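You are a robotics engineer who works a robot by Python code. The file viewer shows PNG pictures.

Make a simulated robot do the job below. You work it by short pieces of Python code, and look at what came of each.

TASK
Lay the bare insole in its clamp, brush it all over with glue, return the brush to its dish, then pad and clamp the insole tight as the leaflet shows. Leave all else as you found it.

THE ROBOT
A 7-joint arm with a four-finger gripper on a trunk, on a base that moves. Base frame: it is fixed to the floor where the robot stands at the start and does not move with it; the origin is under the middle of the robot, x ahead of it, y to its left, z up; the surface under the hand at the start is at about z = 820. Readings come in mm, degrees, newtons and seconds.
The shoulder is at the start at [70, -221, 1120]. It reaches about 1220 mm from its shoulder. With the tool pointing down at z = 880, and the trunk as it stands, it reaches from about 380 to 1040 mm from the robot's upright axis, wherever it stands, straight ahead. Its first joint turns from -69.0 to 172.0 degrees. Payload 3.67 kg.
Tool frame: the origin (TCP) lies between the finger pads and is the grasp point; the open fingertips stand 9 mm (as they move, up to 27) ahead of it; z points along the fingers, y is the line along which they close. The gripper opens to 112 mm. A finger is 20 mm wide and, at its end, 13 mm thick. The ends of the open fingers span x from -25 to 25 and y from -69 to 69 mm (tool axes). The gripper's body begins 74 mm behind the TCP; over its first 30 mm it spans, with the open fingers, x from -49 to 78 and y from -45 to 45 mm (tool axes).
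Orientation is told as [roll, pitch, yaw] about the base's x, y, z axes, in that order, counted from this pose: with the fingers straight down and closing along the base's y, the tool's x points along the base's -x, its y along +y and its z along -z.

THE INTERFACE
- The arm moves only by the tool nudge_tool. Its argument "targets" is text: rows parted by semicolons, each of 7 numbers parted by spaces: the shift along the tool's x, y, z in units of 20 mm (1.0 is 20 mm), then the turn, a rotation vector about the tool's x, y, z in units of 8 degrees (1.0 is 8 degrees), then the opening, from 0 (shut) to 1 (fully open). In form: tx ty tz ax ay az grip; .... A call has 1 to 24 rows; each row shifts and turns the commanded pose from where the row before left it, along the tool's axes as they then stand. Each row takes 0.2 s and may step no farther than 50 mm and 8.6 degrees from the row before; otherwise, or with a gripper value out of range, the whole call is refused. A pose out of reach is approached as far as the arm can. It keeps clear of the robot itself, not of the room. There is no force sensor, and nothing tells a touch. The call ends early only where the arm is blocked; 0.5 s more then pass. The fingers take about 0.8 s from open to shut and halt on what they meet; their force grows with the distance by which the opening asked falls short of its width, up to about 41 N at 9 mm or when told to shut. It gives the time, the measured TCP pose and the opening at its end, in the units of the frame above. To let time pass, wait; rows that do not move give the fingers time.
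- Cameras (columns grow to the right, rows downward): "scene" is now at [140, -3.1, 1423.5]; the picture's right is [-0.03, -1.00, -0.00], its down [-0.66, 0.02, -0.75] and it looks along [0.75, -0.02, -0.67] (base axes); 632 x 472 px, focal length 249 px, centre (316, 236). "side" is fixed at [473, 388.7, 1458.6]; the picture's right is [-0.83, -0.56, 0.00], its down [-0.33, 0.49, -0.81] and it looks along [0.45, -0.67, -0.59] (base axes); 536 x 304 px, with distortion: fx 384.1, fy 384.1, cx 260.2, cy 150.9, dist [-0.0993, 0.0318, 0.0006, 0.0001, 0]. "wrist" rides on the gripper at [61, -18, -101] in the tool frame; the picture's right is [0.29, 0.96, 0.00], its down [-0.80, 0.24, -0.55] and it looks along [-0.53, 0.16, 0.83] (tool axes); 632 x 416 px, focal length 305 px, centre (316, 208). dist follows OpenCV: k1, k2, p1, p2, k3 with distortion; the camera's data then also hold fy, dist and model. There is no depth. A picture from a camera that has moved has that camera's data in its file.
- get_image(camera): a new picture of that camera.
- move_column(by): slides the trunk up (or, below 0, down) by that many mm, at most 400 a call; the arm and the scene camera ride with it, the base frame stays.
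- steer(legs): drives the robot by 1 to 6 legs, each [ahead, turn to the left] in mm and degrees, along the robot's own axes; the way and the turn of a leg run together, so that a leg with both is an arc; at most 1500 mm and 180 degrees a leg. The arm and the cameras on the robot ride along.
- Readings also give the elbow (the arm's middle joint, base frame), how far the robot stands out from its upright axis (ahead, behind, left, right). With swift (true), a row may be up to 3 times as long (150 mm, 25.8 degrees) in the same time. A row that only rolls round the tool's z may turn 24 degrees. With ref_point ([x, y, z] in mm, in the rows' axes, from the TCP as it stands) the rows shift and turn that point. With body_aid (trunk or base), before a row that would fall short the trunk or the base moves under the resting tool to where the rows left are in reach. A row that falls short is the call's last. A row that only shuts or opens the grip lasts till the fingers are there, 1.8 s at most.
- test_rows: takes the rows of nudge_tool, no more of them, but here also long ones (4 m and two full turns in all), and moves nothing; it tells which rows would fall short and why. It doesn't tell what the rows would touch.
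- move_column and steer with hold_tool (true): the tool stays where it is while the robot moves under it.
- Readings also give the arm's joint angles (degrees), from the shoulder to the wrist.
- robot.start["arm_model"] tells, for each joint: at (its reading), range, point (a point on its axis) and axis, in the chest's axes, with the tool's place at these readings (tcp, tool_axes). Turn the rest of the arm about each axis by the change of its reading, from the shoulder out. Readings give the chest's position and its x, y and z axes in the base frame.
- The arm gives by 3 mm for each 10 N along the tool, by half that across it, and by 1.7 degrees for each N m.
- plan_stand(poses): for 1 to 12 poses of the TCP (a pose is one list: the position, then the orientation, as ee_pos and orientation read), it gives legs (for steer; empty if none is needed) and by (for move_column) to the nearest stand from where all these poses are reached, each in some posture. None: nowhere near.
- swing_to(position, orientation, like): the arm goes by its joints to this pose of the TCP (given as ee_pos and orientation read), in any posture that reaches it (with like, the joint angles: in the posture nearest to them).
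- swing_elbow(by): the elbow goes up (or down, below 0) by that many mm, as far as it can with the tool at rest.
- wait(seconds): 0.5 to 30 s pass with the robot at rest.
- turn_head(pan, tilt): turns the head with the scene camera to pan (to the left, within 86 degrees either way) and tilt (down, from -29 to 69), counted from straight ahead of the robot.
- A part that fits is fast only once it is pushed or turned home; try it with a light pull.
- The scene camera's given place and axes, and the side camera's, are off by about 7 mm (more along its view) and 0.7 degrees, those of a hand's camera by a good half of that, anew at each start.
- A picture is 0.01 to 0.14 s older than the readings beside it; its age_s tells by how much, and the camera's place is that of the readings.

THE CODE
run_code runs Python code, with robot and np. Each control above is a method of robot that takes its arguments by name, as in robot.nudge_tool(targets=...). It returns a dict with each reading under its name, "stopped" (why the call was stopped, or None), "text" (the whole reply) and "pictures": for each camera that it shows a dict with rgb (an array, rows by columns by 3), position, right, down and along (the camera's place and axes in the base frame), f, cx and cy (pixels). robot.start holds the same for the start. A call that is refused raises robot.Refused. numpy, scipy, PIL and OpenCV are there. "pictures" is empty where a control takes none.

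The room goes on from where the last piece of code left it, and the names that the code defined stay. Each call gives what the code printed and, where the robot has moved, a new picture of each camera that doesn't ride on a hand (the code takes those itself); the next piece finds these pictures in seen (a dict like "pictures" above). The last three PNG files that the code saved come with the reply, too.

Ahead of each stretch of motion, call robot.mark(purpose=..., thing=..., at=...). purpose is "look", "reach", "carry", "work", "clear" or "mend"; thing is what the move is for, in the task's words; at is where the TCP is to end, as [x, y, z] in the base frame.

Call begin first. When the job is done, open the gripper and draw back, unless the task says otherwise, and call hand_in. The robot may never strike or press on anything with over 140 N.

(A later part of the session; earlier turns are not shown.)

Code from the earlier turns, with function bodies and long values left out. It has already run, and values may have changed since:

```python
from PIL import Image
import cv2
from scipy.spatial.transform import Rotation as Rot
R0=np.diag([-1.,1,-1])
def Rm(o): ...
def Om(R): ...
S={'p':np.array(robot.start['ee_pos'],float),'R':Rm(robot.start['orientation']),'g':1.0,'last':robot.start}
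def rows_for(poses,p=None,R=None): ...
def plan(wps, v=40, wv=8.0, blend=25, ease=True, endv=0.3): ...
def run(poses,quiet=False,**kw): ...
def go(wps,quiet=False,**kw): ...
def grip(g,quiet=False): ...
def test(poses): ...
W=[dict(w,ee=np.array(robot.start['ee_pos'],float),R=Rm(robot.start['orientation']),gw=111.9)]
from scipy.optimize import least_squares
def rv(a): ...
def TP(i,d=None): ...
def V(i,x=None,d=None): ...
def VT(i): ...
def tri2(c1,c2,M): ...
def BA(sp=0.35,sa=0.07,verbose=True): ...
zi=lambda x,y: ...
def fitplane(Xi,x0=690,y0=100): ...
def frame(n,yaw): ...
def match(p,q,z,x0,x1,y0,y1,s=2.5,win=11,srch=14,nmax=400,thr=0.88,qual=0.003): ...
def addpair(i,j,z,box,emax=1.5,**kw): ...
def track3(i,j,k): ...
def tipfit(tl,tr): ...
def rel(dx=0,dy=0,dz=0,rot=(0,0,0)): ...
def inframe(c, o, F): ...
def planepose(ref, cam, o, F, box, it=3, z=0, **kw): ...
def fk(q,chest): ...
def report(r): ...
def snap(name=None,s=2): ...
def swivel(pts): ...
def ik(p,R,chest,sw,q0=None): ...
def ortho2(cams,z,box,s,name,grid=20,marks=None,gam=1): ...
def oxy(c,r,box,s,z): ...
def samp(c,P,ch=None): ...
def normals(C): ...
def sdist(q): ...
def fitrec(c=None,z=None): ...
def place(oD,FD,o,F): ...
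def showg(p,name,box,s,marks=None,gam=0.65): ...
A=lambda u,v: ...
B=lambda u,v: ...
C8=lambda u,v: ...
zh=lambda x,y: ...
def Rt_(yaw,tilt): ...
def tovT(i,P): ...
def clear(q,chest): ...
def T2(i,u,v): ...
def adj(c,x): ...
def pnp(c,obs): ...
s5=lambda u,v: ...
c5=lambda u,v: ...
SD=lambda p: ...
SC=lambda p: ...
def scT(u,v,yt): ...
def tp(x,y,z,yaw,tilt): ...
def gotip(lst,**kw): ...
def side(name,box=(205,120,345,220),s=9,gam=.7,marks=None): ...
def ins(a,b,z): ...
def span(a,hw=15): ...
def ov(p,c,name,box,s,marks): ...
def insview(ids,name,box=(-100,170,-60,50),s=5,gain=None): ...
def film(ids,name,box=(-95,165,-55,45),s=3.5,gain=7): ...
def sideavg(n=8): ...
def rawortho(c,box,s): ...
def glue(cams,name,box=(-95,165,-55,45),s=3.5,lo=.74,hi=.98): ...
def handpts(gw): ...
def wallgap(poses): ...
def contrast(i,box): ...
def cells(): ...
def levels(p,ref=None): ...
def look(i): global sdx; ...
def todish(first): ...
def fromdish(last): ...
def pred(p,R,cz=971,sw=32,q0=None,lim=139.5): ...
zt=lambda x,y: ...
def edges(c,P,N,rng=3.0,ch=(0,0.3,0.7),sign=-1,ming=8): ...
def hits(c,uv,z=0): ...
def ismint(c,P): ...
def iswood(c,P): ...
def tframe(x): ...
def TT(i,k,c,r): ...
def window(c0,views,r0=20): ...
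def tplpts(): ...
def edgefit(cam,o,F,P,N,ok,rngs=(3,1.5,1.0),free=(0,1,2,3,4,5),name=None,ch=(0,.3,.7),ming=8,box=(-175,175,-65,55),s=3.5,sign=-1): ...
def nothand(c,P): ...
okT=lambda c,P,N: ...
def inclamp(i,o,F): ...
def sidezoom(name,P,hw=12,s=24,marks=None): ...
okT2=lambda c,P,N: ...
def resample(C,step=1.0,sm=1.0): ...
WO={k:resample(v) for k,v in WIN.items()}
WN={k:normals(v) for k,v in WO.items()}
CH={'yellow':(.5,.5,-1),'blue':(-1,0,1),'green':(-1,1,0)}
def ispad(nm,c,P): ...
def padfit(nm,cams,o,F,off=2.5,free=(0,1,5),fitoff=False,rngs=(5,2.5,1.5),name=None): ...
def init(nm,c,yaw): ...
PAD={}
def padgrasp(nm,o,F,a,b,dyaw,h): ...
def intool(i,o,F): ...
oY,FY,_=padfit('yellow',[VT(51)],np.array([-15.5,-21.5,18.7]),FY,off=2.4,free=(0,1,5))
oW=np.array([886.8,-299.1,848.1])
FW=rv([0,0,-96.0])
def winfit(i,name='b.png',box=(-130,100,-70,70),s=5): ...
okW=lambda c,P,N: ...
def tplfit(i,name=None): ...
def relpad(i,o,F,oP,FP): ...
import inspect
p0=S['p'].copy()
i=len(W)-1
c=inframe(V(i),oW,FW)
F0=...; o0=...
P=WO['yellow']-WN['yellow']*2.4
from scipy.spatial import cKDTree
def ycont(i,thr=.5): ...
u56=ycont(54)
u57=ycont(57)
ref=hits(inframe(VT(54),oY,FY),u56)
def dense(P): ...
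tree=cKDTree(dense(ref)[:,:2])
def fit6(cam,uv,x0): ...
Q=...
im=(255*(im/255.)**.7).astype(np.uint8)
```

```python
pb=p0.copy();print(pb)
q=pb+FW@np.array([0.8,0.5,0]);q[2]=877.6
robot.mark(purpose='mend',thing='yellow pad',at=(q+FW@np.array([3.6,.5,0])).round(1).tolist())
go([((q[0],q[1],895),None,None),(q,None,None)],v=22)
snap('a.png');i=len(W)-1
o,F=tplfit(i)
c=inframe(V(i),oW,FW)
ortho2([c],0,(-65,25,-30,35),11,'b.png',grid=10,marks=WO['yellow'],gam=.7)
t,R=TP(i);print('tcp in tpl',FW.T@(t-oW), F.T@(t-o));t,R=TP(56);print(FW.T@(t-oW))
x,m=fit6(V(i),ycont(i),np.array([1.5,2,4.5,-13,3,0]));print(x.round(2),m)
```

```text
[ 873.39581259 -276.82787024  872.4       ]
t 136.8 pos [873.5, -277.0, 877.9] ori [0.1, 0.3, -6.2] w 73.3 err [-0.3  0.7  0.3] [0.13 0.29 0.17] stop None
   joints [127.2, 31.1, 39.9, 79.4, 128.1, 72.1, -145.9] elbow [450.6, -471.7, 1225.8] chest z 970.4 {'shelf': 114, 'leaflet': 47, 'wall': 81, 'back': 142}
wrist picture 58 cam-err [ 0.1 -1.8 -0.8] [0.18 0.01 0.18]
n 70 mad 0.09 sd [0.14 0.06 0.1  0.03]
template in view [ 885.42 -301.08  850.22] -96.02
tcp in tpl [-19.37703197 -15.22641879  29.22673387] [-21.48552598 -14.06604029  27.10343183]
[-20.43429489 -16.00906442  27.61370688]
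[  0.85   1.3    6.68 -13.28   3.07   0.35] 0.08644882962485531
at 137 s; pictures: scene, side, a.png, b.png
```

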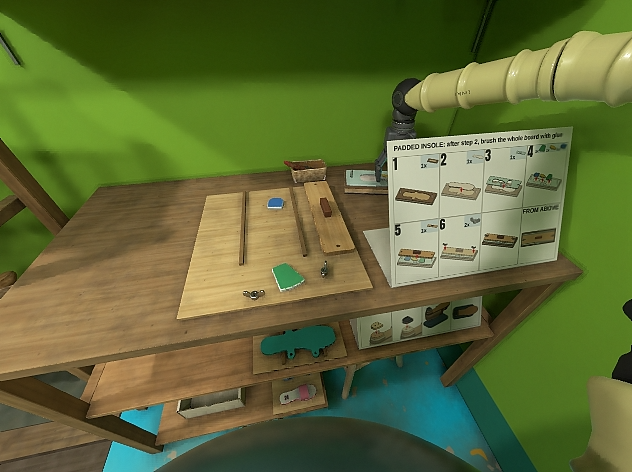

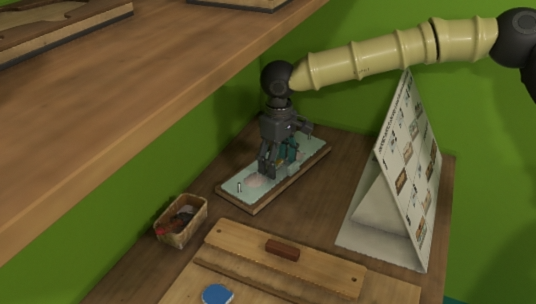

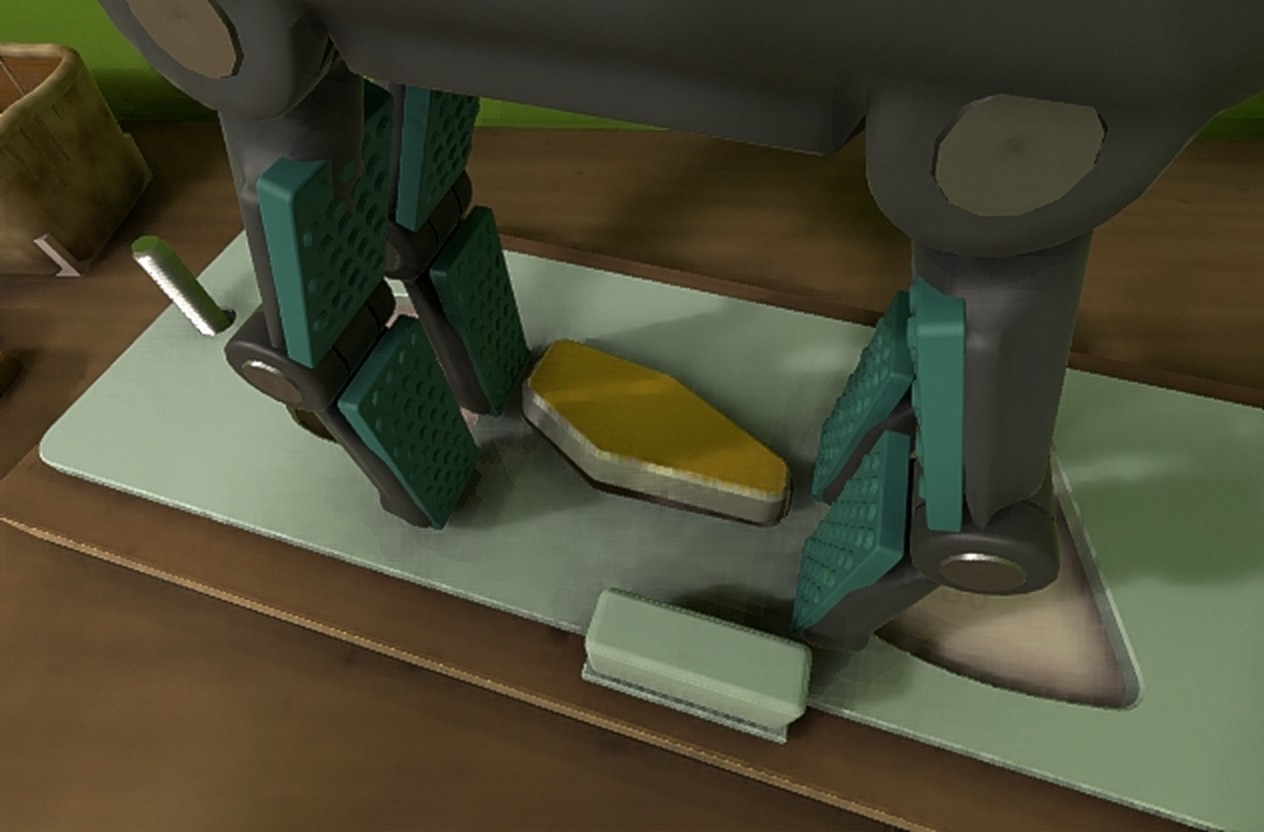

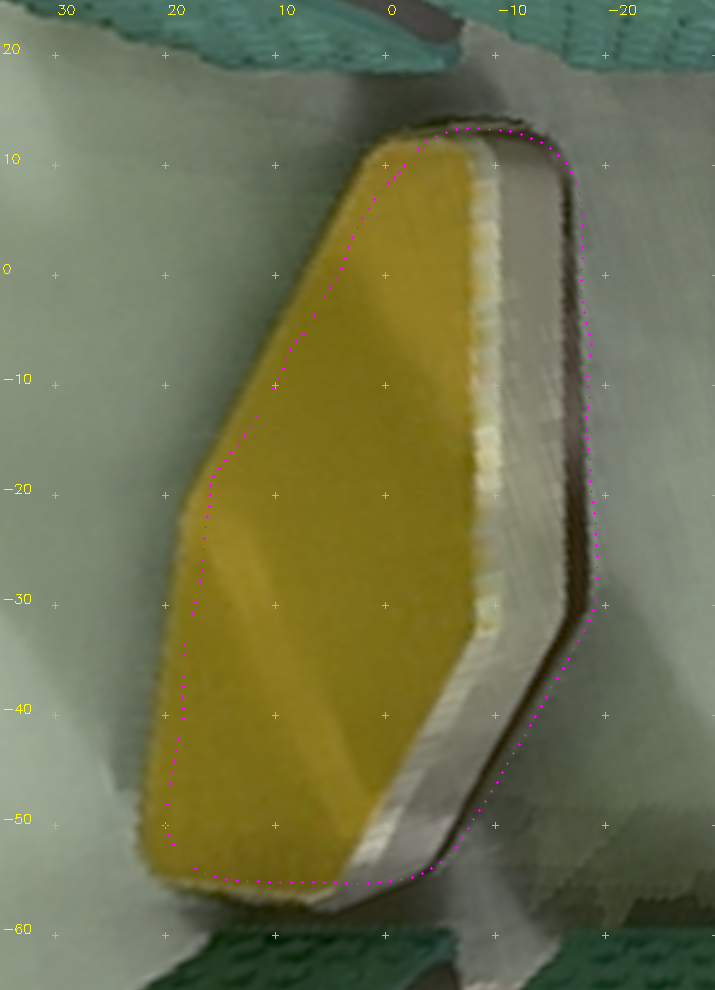

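```python
q0=S['p'].copy()
run([(q0+FW@np.array([0.8,0,-2.5]),S['R'],S['g']),(q0+FW@np.array([2.4,0,-2.5]),S['R'],S['g']),(q0+FW@np.array([4.0,0,-2.5]),S['R'],S['g'])])
snap('a.png');i=len(W)-1
o,F=tplfit(i)
c=inframe(V(i),oW,FW)
ortho2([c],0,(-65,25,-30,35),11,'b.png',grid=10,marks=WO['yellow'],gam=.7)
t,R=TP(i);print('tcp in tpl',FW.T@(t-oW), F.T@(t-o))
x,m=fit6(V(i),ycont(i),np.array([1.5,2,4.5,-5,1,0]));print(x.round(2),m)
```

```text
t 137.6 pos [873.8, -281.6, 873.4] ori [0.3, 0.1, -6.1] w 73.3 err [ 0.4  0.1 -1.7] [0.31 0.07 0.27] stop None
   joints [127.2, 31.4, 39.9, 79.7, 127.9, 71.9, -146.0] elbow [452.7, -472.7, 1222.3] chest z 970.4 {'shelf': 115, 'leaflet': 45, 'wall': 79, 'back': 143}
wrist picture 59 cam-err [-0.3 -0.8 -2.3] [0.22 0.08 0.22]
n 51 mad 0.09 sd [20.    0.06  0.1   0.03]
template in view [ 886.22 -299.04  848.31] -96.0
tcp in tpl [-15.58638649 -15.04430854  24.99261158] [-15.58505248 -14.46739994  24.78690554]
[  2.33   2.48   4.39 -12.63   2.58   0.89] 0.0788823523234512
at 138 s; pictures: scene, side, a.png, b.png
```

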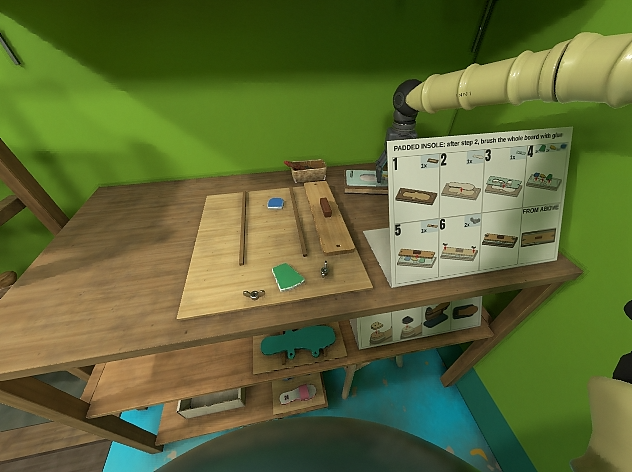

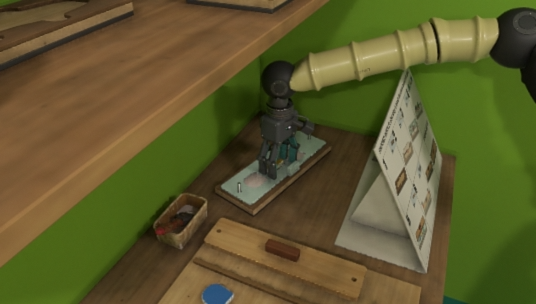

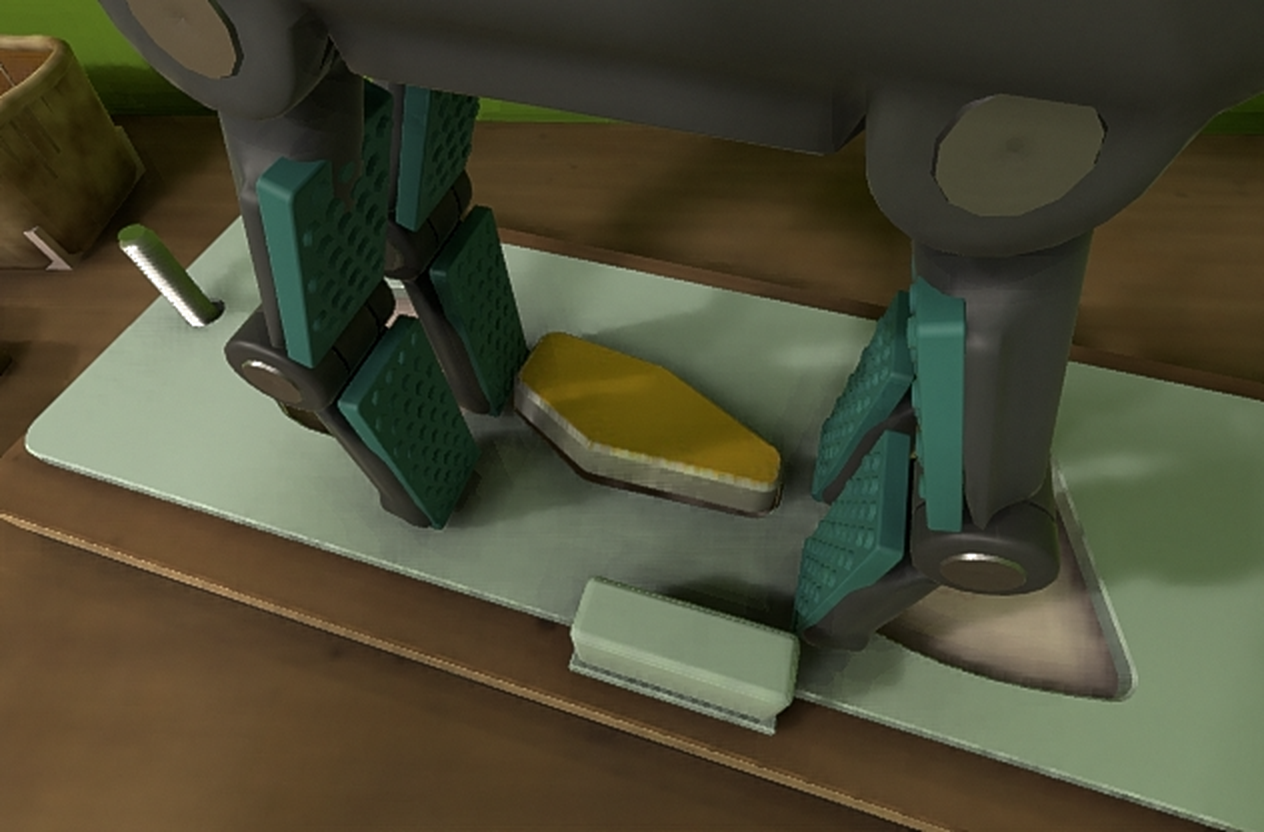

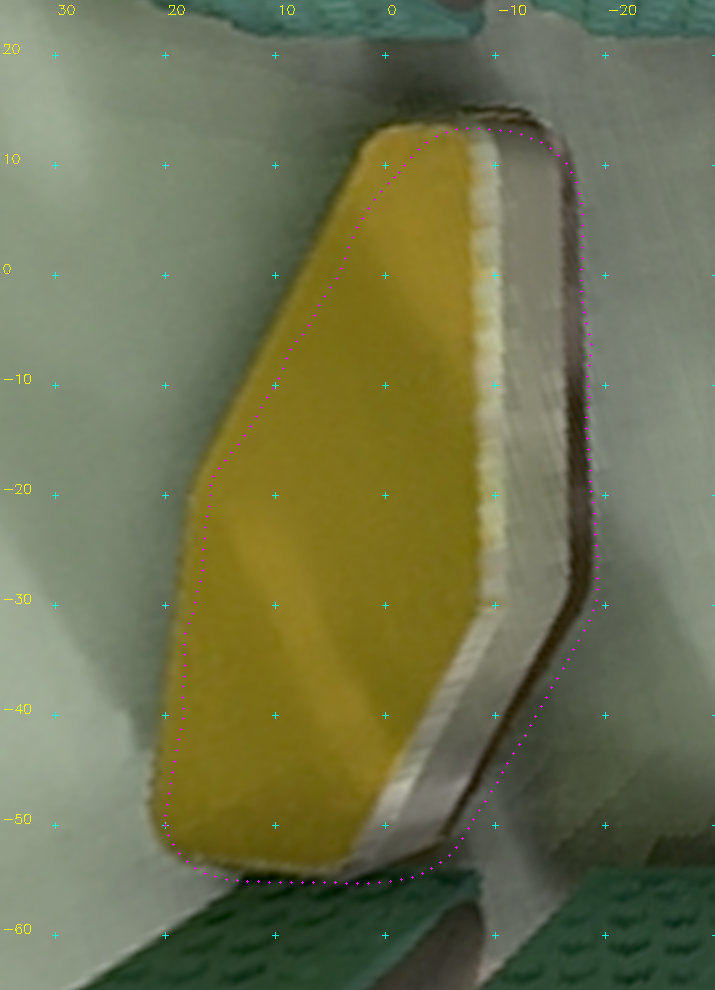

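```python
q0=S['p'].copy()
run([(q0+FW@np.array([-.7,0,-1.0]),S['R'],S['g']),(q0+FW@np.array([-3.0,0,-0.5]),S['R'],S['g']),(q0+FW@np.array([-3.5,0,1]),S['R'],S['g'])])
snap('a.png');i=len(W)-1
o,F=tplfit(i)
c=inframe(V(i),oW,FW)
ortho2([c],0,(-65,25,-30,35),11,'b.png',grid=10,marks=WO['yellow'],gam=.7)
t,R=TP(i);print('tcp in tpl',FW.T@(t-oW), F.T@(t-o))
x,m=fit6(V(i),ycont(i),np.array([1.5,2,4.5,-5,1,0]));print(x.round(2),m)
```

```text
t 138.4 pos [872.8, -277.6, 876.8] ori [0.1, 0.0, -6.2] w 73.3 err [-1.   0.6  0.7] [ 0.1  -0.01  0.18] stop None
   joints [127.2, 31.2, 40.0, 79.7, 127.9, 72.0, -145.8] elbow [452.9, -471.8, 1227.3] chest z 970.4 {'shelf': 114, 'leaflet': 46, 'wall': 80, 'back': 143}
wrist picture 60 cam-err [-0.9 -0.9 -0.3] [ 0.19 -0.05  0.15]
n 80 mad 0.01 sd [0.13 0.05 0.09 0.02]
template in view [ 885.64 -301.72  849.45] -96.02
tcp in tpl [-19.17705748 -16.05059693  28.21273749] [-21.89700512 -15.17963631  26.86086811]
[ 1.51  1.13  3.42  0.45 -0.19  1.46] 0.08137369796283364
at 138 s; pictures: scene, side, a.png, b.png
```

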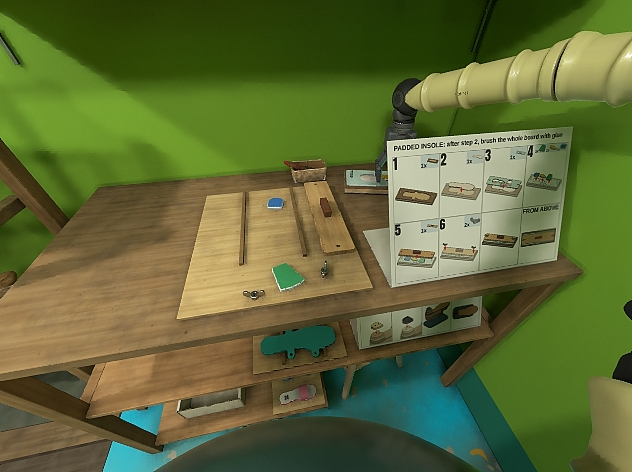

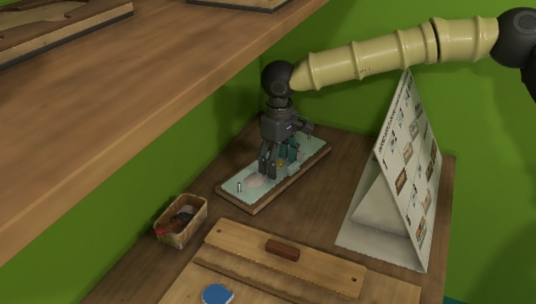

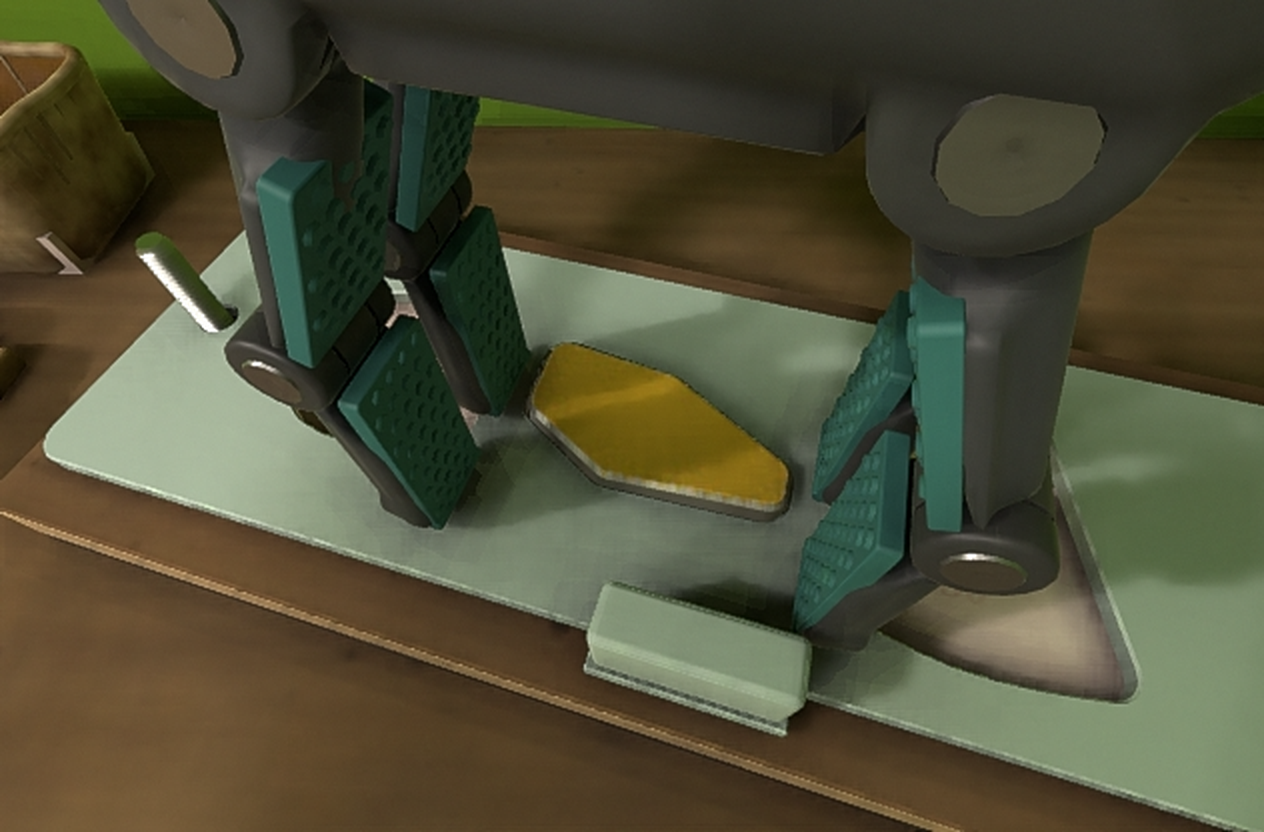

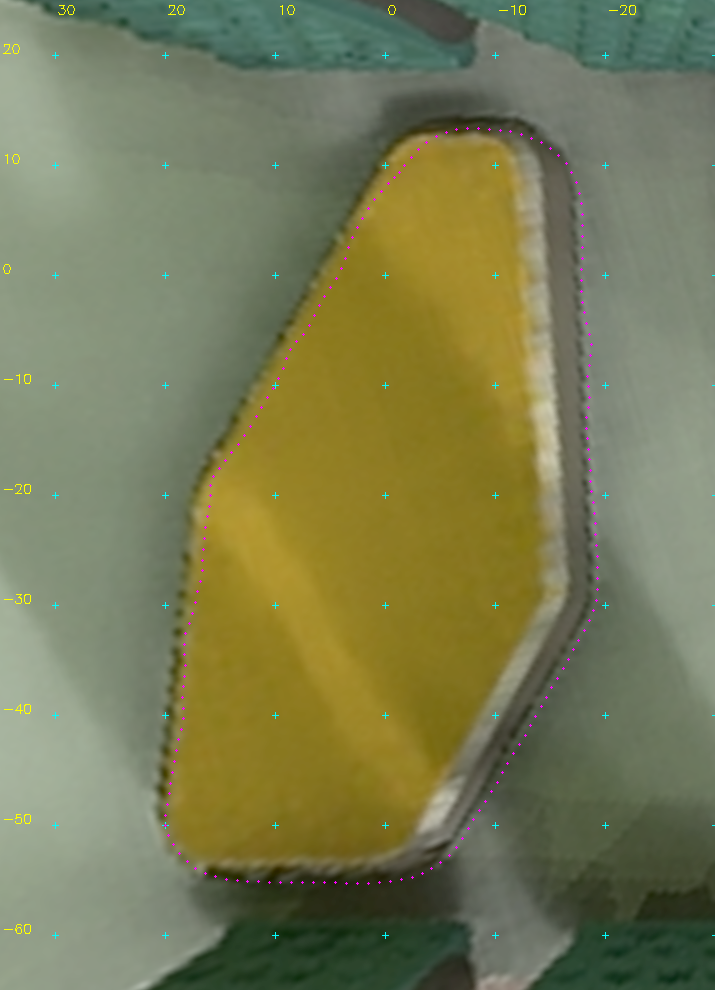

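```python
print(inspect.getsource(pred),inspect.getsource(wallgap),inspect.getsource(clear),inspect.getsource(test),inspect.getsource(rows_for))
for nm in('blue','green'):
    P=WO[nm]-WN[nm]*1.0
    print(nm,P.mean(0).round(1))
    for a in np.arange(np.ceil(P[:,0].min())+1,P[:,0].max(),4):
        k=abs(P[:,0]-a)<.8
        if k.sum(): print(int(a),P[k,1].min().round(1),P[k,1].max().round(1),(P[k,1].max()-P[k,1].min()).round(1),end=' | ')
    print()
print(PAD)
print(CH)
```

```text
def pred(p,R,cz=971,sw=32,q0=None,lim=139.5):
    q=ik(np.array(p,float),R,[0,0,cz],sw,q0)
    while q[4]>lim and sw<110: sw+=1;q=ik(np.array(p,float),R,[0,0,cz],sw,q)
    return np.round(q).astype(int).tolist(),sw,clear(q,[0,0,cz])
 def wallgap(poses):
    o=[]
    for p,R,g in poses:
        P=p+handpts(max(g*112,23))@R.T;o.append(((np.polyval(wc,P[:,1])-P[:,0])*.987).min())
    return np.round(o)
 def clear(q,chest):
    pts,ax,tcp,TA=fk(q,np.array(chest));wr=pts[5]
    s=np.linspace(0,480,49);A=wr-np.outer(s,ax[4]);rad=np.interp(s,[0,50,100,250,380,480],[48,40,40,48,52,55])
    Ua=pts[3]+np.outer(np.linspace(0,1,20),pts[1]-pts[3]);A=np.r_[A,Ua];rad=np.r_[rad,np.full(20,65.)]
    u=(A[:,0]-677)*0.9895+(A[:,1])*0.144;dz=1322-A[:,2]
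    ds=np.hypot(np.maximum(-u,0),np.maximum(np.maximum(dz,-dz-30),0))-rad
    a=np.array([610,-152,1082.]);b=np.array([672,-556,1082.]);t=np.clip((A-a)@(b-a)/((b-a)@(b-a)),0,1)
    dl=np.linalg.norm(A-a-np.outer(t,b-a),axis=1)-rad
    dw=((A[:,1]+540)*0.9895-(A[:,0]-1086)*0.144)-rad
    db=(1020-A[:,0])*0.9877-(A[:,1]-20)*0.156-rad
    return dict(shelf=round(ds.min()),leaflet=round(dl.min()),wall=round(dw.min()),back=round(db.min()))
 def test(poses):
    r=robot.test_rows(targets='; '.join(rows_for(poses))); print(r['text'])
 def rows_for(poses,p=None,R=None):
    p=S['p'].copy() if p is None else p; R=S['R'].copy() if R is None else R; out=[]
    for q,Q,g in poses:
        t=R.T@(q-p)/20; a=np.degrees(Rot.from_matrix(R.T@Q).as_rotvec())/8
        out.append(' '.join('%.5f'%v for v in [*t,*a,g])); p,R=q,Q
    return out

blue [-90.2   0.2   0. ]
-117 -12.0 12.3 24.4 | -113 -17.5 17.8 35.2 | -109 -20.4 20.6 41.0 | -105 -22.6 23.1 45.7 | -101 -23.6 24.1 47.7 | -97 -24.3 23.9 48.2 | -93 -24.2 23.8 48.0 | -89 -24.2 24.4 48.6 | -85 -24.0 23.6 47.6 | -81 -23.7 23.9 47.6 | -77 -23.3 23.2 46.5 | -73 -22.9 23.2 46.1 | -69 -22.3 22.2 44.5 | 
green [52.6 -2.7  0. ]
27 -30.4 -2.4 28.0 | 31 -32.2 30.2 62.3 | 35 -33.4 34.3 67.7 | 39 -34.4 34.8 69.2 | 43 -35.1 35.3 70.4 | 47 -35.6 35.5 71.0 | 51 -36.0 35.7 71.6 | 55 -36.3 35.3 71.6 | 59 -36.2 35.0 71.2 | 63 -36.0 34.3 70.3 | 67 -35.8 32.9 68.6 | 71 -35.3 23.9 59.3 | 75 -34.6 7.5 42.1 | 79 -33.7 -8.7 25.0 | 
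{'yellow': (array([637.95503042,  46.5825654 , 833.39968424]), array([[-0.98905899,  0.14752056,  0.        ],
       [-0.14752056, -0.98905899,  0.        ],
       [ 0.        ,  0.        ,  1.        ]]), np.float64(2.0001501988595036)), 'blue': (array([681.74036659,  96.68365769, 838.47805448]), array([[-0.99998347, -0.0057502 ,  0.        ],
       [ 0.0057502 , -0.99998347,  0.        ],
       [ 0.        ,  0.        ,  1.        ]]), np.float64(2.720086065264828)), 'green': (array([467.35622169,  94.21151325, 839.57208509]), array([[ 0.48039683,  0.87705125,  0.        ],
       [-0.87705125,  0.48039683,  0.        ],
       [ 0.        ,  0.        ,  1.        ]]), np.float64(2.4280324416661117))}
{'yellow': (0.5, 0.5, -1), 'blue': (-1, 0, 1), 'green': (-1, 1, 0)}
at 138 s; pictures: none, as the robot has not moved
```

```python
oB,FB,_=PAD['blue']
pg,Rg=padgrasp('blue',oB,FB,-90,0,0,21)
print(pg,Om(Rg))
hov=np.array([pg[0],pg[1],893.])
wps=[((S['p'][0],S['p'][1],900),None,None),((860,-262,918),(0,0,-14),None),((800,-150,922),(0,0,-70),None),((770,-10,922),(0,0,-135),68/112),((pg[0],pg[1]-8,912),(0,0,-177),66/112),(hov,Rg,66/112)]
ps=plan(wps,v=42,wv=8.4)
print(len(ps),wallgap(ps).min())
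for p,R,g in ps[::5]+[ps[-1]]: print(p.round(),pred(p,R))
```

```text
[771.73887866  96.1661397  859.47805448] [  0.           0.         179.67053599]
23 132.0
[ 873. -277.  897.] ([133, 25, 29, 79, 139, 68, -152], 38, {'shelf': 82, 'leaflet': 80, 'wall': 130, 'back': 144})
[ 824. -195.  920.] ([137, 23, 32, 87, 139, 67, -102], 38, {'shelf': 68, 'leaflet': 97, 'wall': 156, 'back': 179})
[ 791. -108.  922.] ([137, 19, 37, 92, 139, 65, -52], 38, {'shelf': 67, 'leaflet': 98, 'wall': 191, 'back': 198})
[772. -19. 922.] ([136, 14, 42, 91, 139, 65, -3], 38, {'shelf': 63, 'leaflet': 101, 'wall': 238, 'back': 203})
[772.  76. 912.] ([132, 7, 47, 86, 139, 66, 44], 38, {'shelf': 60, 'leaflet': 113, 'wall': 299, 'back': 189})
[772.  96. 893.] ([131, 5, 47, 86, 139, 65, 53], 37, {'shelf': 67, 'leaflet': 108, 'wall': 317, 'back': 185})
at 138 s; pictures: none, as the robot has not moved
```

```python
robot.mark(purpose='clear',thing='yellow pad',at=[860,-262,918])
run(ps[:2],quiet=True) if False else None
robot.mark(purpose='reach',thing='blue pad',at=pg.round(1).tolist())
run(ps)
snap('a.png');iB=len(W)-1
oB1,FB1,_=padfit('blue',[V(iB)],oB,FB,off=2.4,free=(0,1,2,5),name='b.png')
print(oB1+FB1@[-90,0,0])
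oB2,FB2,_=padfit('blue',[V(iB)],oB+[0,0,-2],FB,off=2.4,free=(0,1,5))
print(oB2+FB2@[-90,0,0])
```

```text
t 143.5 pos [770.0, 98.5, 891.9] ori [0.2, -0.2, 179.9] w 66.5 err [-1.7  2.3 -1.1] [-0.2   0.2   0.23] stop None
   joints [132.7, 3.4, 43.9, 85.7, 142.9, 63.6, 50.4] elbow [469.0, -226.5, 1306.8] chest z 970.7 {'shelf': 63, 'leaflet': 118, 'wall': 334, 'back': 185}
wrist picture 61 cam-err [-2.2  2.2 -1.3] [-0.27  0.31 -0.  ]
blue n [181] of 185 mad 0.2 off 2.4 [682.63  98.88 838.96] [  0.     0.   179.28]
[772.62033329  97.75031392 838.96082649]
blue n [181] of 185 mad 0.36 off 2.4 [681.71  99.68 836.48] [  0.     0.   178.66]
[771.68580455  97.57092977 836.47805448]
at 143 s; pictures: scene, side, a.png, b.png
```

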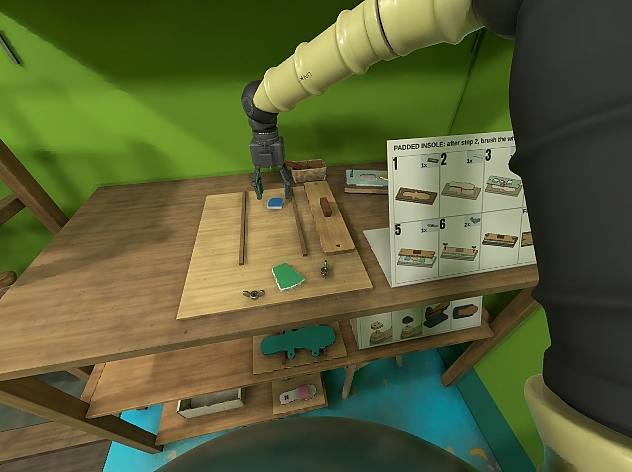

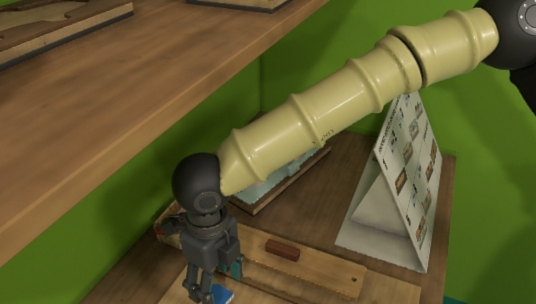

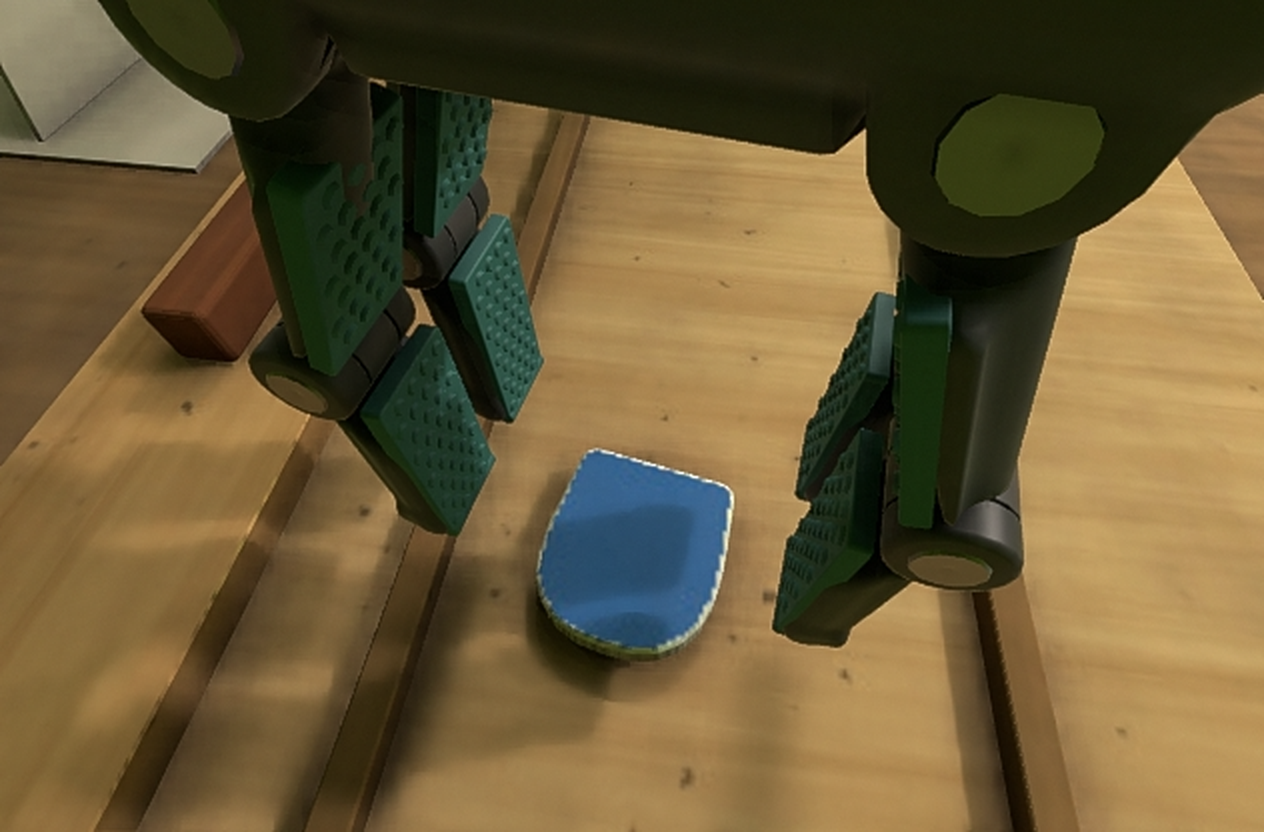

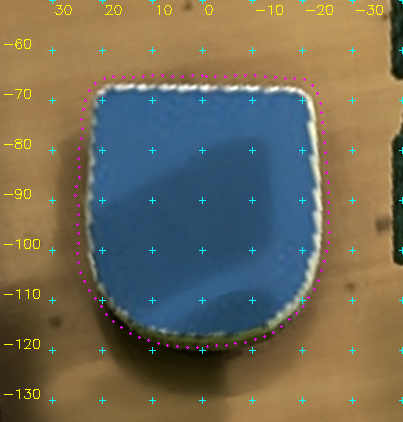

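```python
pg=np.array([773.8,96.0,860.0]);Rg=Rm((0,0,179.1))
robot.mark(purpose='reach',thing='blue pad',at=pg.round(1).tolist())
go([((pg[0],pg[1],872),Rg,59/112),(pg,Rg,58/112)],v=18,quiet=True)
grip(42/112)
snap('a.png');i=len(W)-1
oB3,FB3,_=padfit('blue',[V(i)],oB1,FB1,off=2.4,free=(0,1,2,5),name='b.png')
oBt,FBt=intool(i,oB3,FB3);print(oBt+FBt@[-90,0,0],Rot.from_matrix(R0@FBt).as_rotvec(degrees=True))
```

```text
t 146.5 pos [772.3, 96.2, 859.5] ori [0.2, -0.2, 179.3] w 47.8 err [-1.5  0.2 -0.5] [-0.2  0.2  0.2] stop None
   joints [130.8, 3.0, 43.0, 86.3, 141.7, 61.1, 51.5] elbow [485.2, -222.9, 1290.4] chest z 970.7 {'shelf': 75, 'leaflet': 100, 'wall': 335, 'back': 182}
wrist picture 62 cam-err [-0.9  2.5 -2.1] [-0.27  0.33  0.25]
blue n [87] of 185 mad 0.1 off 2.4 [682.78 100.63 839.25] [  0.     0.   178.04]
[ 0.23200569 -0.29987534 19.43212657] [-0.23843061  0.26157173 -1.28039259]
at 147 s; pictures: scene, side, a.png, b.png
```

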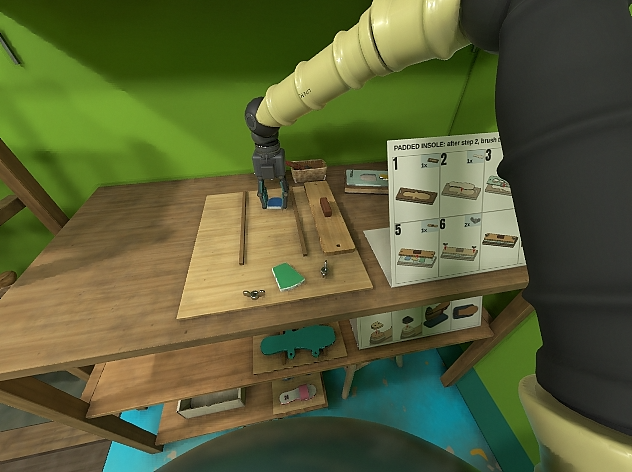

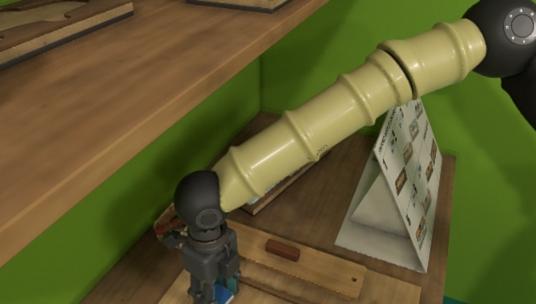

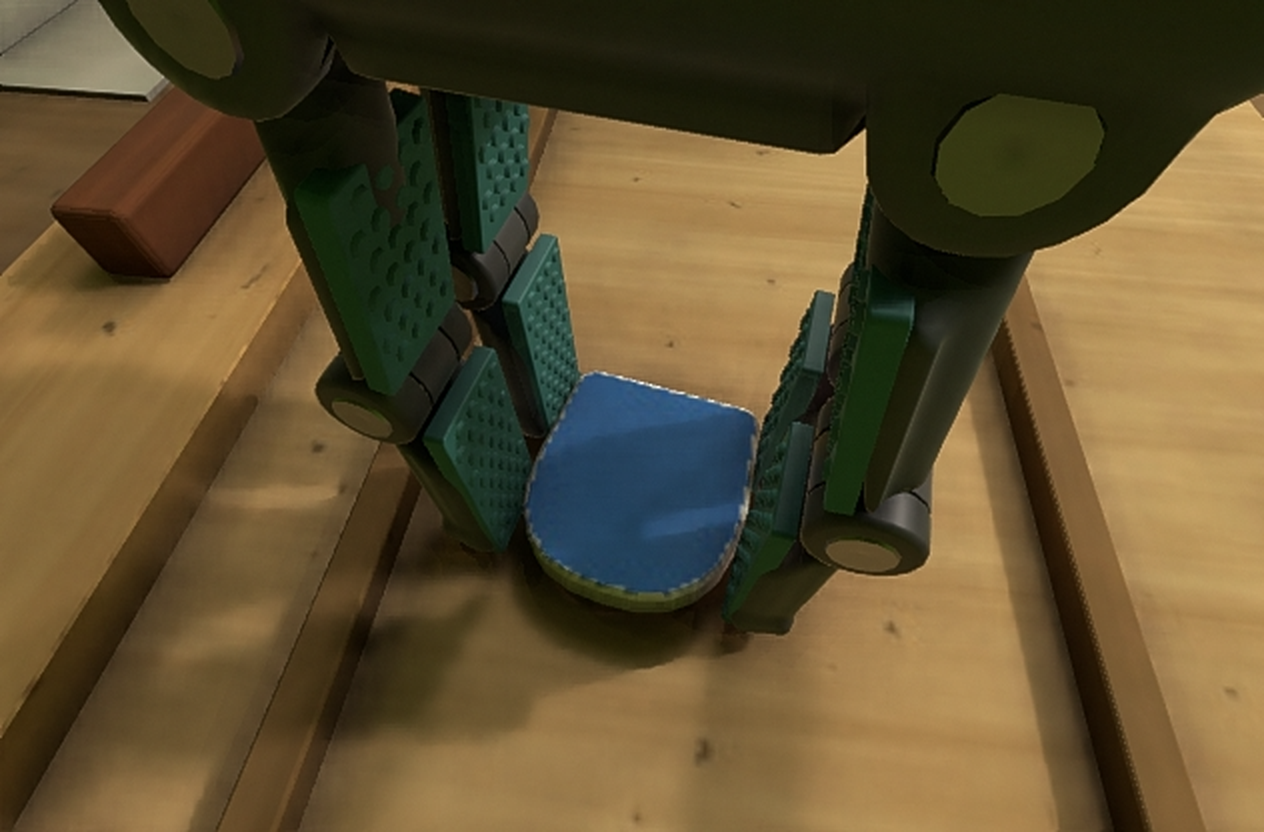

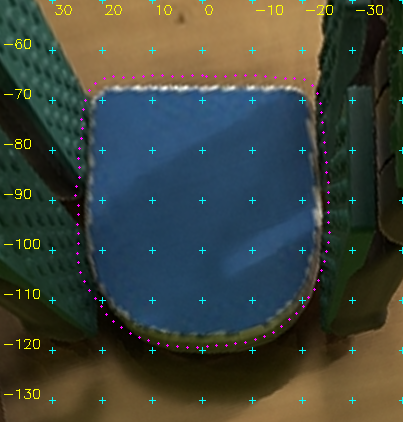

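```python
pp,Rp=place(oW+FW@[1.2,0,24],FW,oBt,FBt);print(pp,Om(Rp))
wps=[((S['p'][0],S['p'][1],890),None,None),((778,70,918),(0,0,-172),None),((815,-80,920),(0,0,-135),None),((pp[0]-12,pp[1]+12,916),(0,0,-99),None),(pp,Rp,None)]
ps=plan(wps,v=40,wv=8)
print(len(ps),wallgap(ps).min())
for p,R,g in ps[::4]+[ps[-1]]: print(p.round(),pred(p,R))
robot.mark(purpose='carry',thing='blue pad',at=(pp-[0,0,19]).round(1).tolist())
run(ps)
snap('a.png');i=len(W)-1
t,R=TP(i)
oB4,FB4,_=padfit('blue',[V(i)],t+R@oBt,R@FBt,off=2.4,free=(0,1,2,5))
oBt2,FBt2=intool(i,oB4,FB4);print(oBt2+FBt2@[-90,0,0],Rot.from_matrix(R0@FBt2).as_rotvec(degrees=True))
winfit(i,'b.png',box=(-170,20,-60,60),s=6)
```

```text
[ 896.28966987 -210.94646629  891.53405819] [  0.23548987  -0.26421323 -94.72014631]
14 105.0
[774.  96. 879.] ([130, 5, 46, 86, 139, 64, 53], 37, {'shelf': 73, 'leaflet': 100, 'wall': 318, 'back': 183})
[797.  -7. 919.] ([134, 12, 43, 87, 139, 67, 18], 38, {'shelf': 57, 'leaflet': 104, 'wall': 251, 'back': 177})
[ 838. -119.  919.] ([134, 18, 37, 84, 139, 68, -22], 38, {'shelf': 59, 'leaflet': 103, 'wall': 197, 'back': 154})
[ 892. -206.  901.] ([130, 20, 33, 76, 139, 69, -58], 38, {'shelf': 70, 'leaflet': 89, 'wall': 169, 'back': 114})
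[ 896. -211.  892.] ([129, 21, 33, 75, 139, 69, -60], 38, {'shelf': 76, 'leaflet': 83, 'wall': 167, 'back': 111})
t 149.9 pos [896.6, -209.4, 889.1] ori [0.0, -0.2, -94.5] w 47.8 err [ 0.3  1.5 -2.4] [0.08 0.23 0.22] stop None
   joints [120.6, 28.7, 52.3, 74.8, 121.8, 78.4, -51.8] elbow [488.9, -445.9, 1190.1] chest z 970.7 {'shelf': 114, 'leaflet': 42, 'wall': 98, 'back': 108}
wrist picture 63 cam-err [ 1.2  0.7 -2.4] [0.03 0.23 0.28]
blue n [50] of 185 mad 0.12 off 2.4 [ 887.94 -299.38  869.02] [-2.300e-01  3.000e-02 -9.553e+01]
[ 0.07958823 -0.43843118 20.03427648] [-0.2379377   0.26201713 -1.06530324]
at 150 s; pictures: scene, side, a.png, b.png
```

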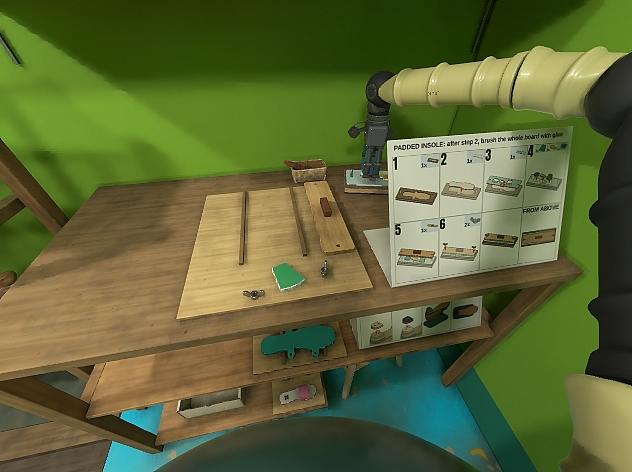

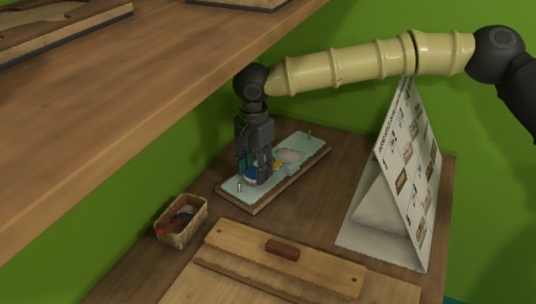

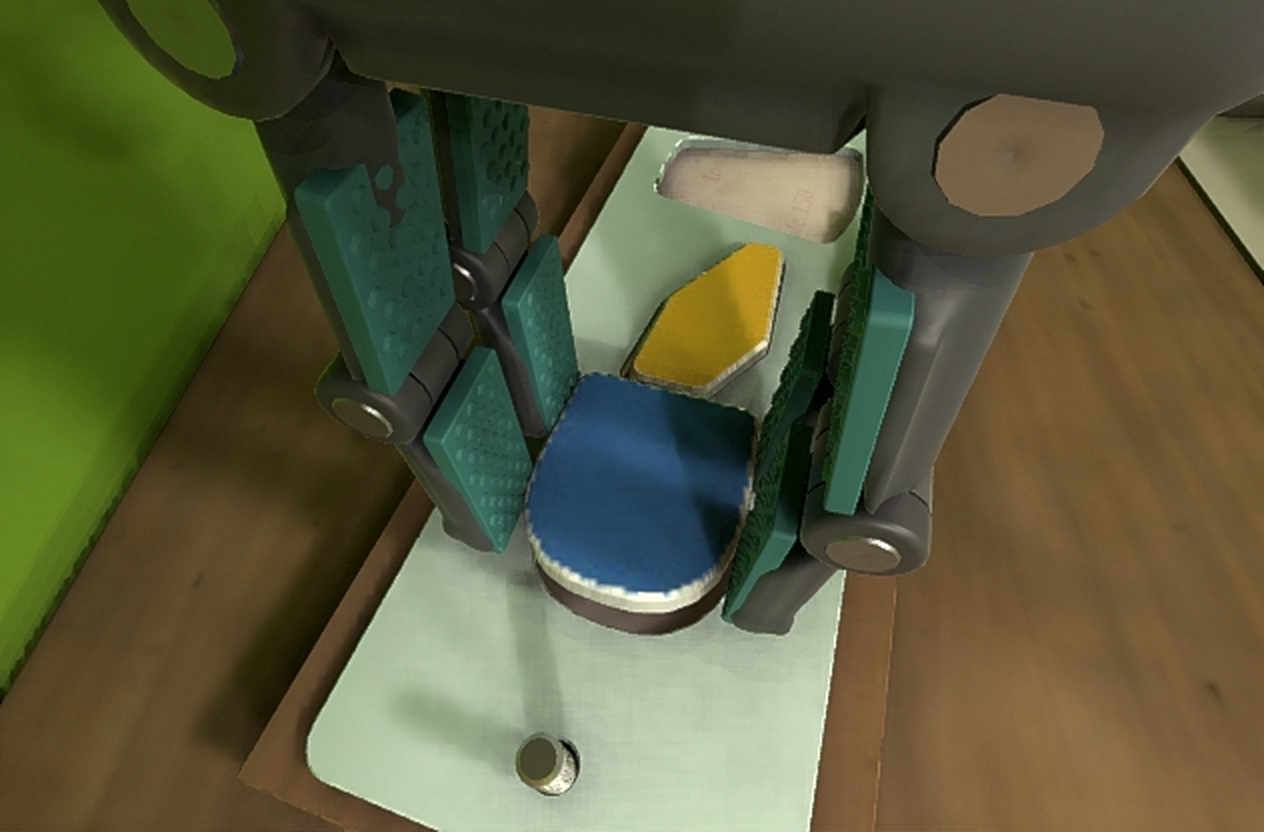

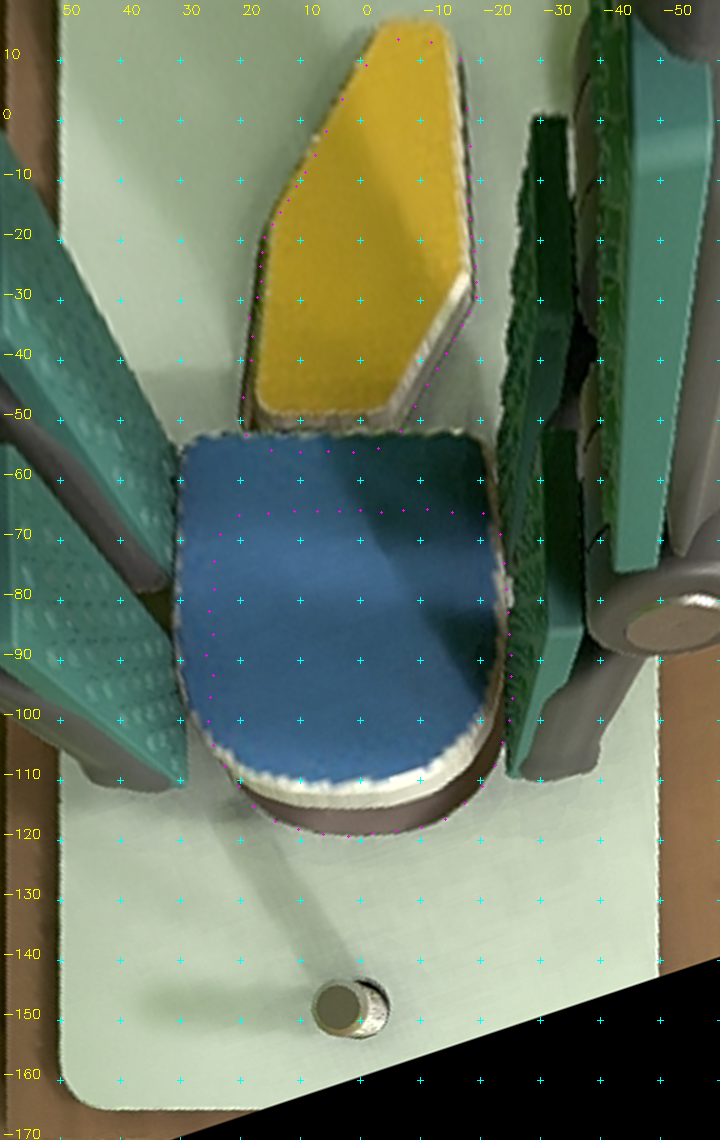

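```python
i=63
o,F=tplfit(i)
c=inframe(V(i),o,F);print(c['position'])
def arcfit(i,o,F,nm,sel,name=None):
    c=inframe(V(i),o,F);P=WO[nm][sel];N=WN[nm][sel]
    uv,k,pr=edges(c,P,N,2.0,ch=(0,.6,.4),sign=1,ming=8);q=hits(c,uv);d=((q-P)*N).sum(1)
    A=N[k][:,:2];x=least_squares(lambda x:A@x-d[k],[0,0],loss='cauchy',f_scale=.2).x
    print('n',k.sum(),'window shift',x.round(2),'res',np.round(d[k]-A@x,1)[::3]);return x
sel=(WO['blue'][:,0]<-107)
arcfit(i,o,F,'blue',sel)
for nm,(ob,Fb) in dict(a=(oBt,FBt),b=(oBt2,FBt2)).items():
    op,Fp=relpad(i,o,F,ob,Fb);print((op+Fp@[-90,0,0]-[-90,0,0]).round(2),Rot.from_matrix(Fp).as_euler('xyz',degrees=True).round(2))
ortho2([c],0,(-130,-95,-30,35),14,'a.png',grid=10,marks=WO['blue'],gam=.7)
ortho2([inframe(VT(i),oBt2,FBt2)],0,(-125,-60,-30,30),12,'b.png',grid=10,marks=WO['blue'],gam=.7)
ortho2([inframe(VT(i),oBt2,FBt2)],-7.7,(-125,-90,-30,30),14,'c.png',grid=10,marks=WO['blue'],gam=.7)
```

```text
n 52 mad 0.0 sd [0.07 0.06 0.12 0.03]
template in view [ 886.98 -299.62  848.1 ] -95.99
[-152.67321691  -17.94930777  139.5398584 ]
n 56 window shift [-0.45 -0.27] res [-1.8  0.4 -0.  -0.5 -0.  -0.  -0.2  0.1 -0.  -0.2  0.2  0.2  0.2  0.1
 -0.1 -0.  -0.  -0.1 -0.1]
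[-0.49  0.35 21.57] [-0.23  0.03  0.24]
[-0.33  0.22 20.97] [-0.23  0.03  0.45]
at 150 s; pictures: a.png, b.png, c.png
```

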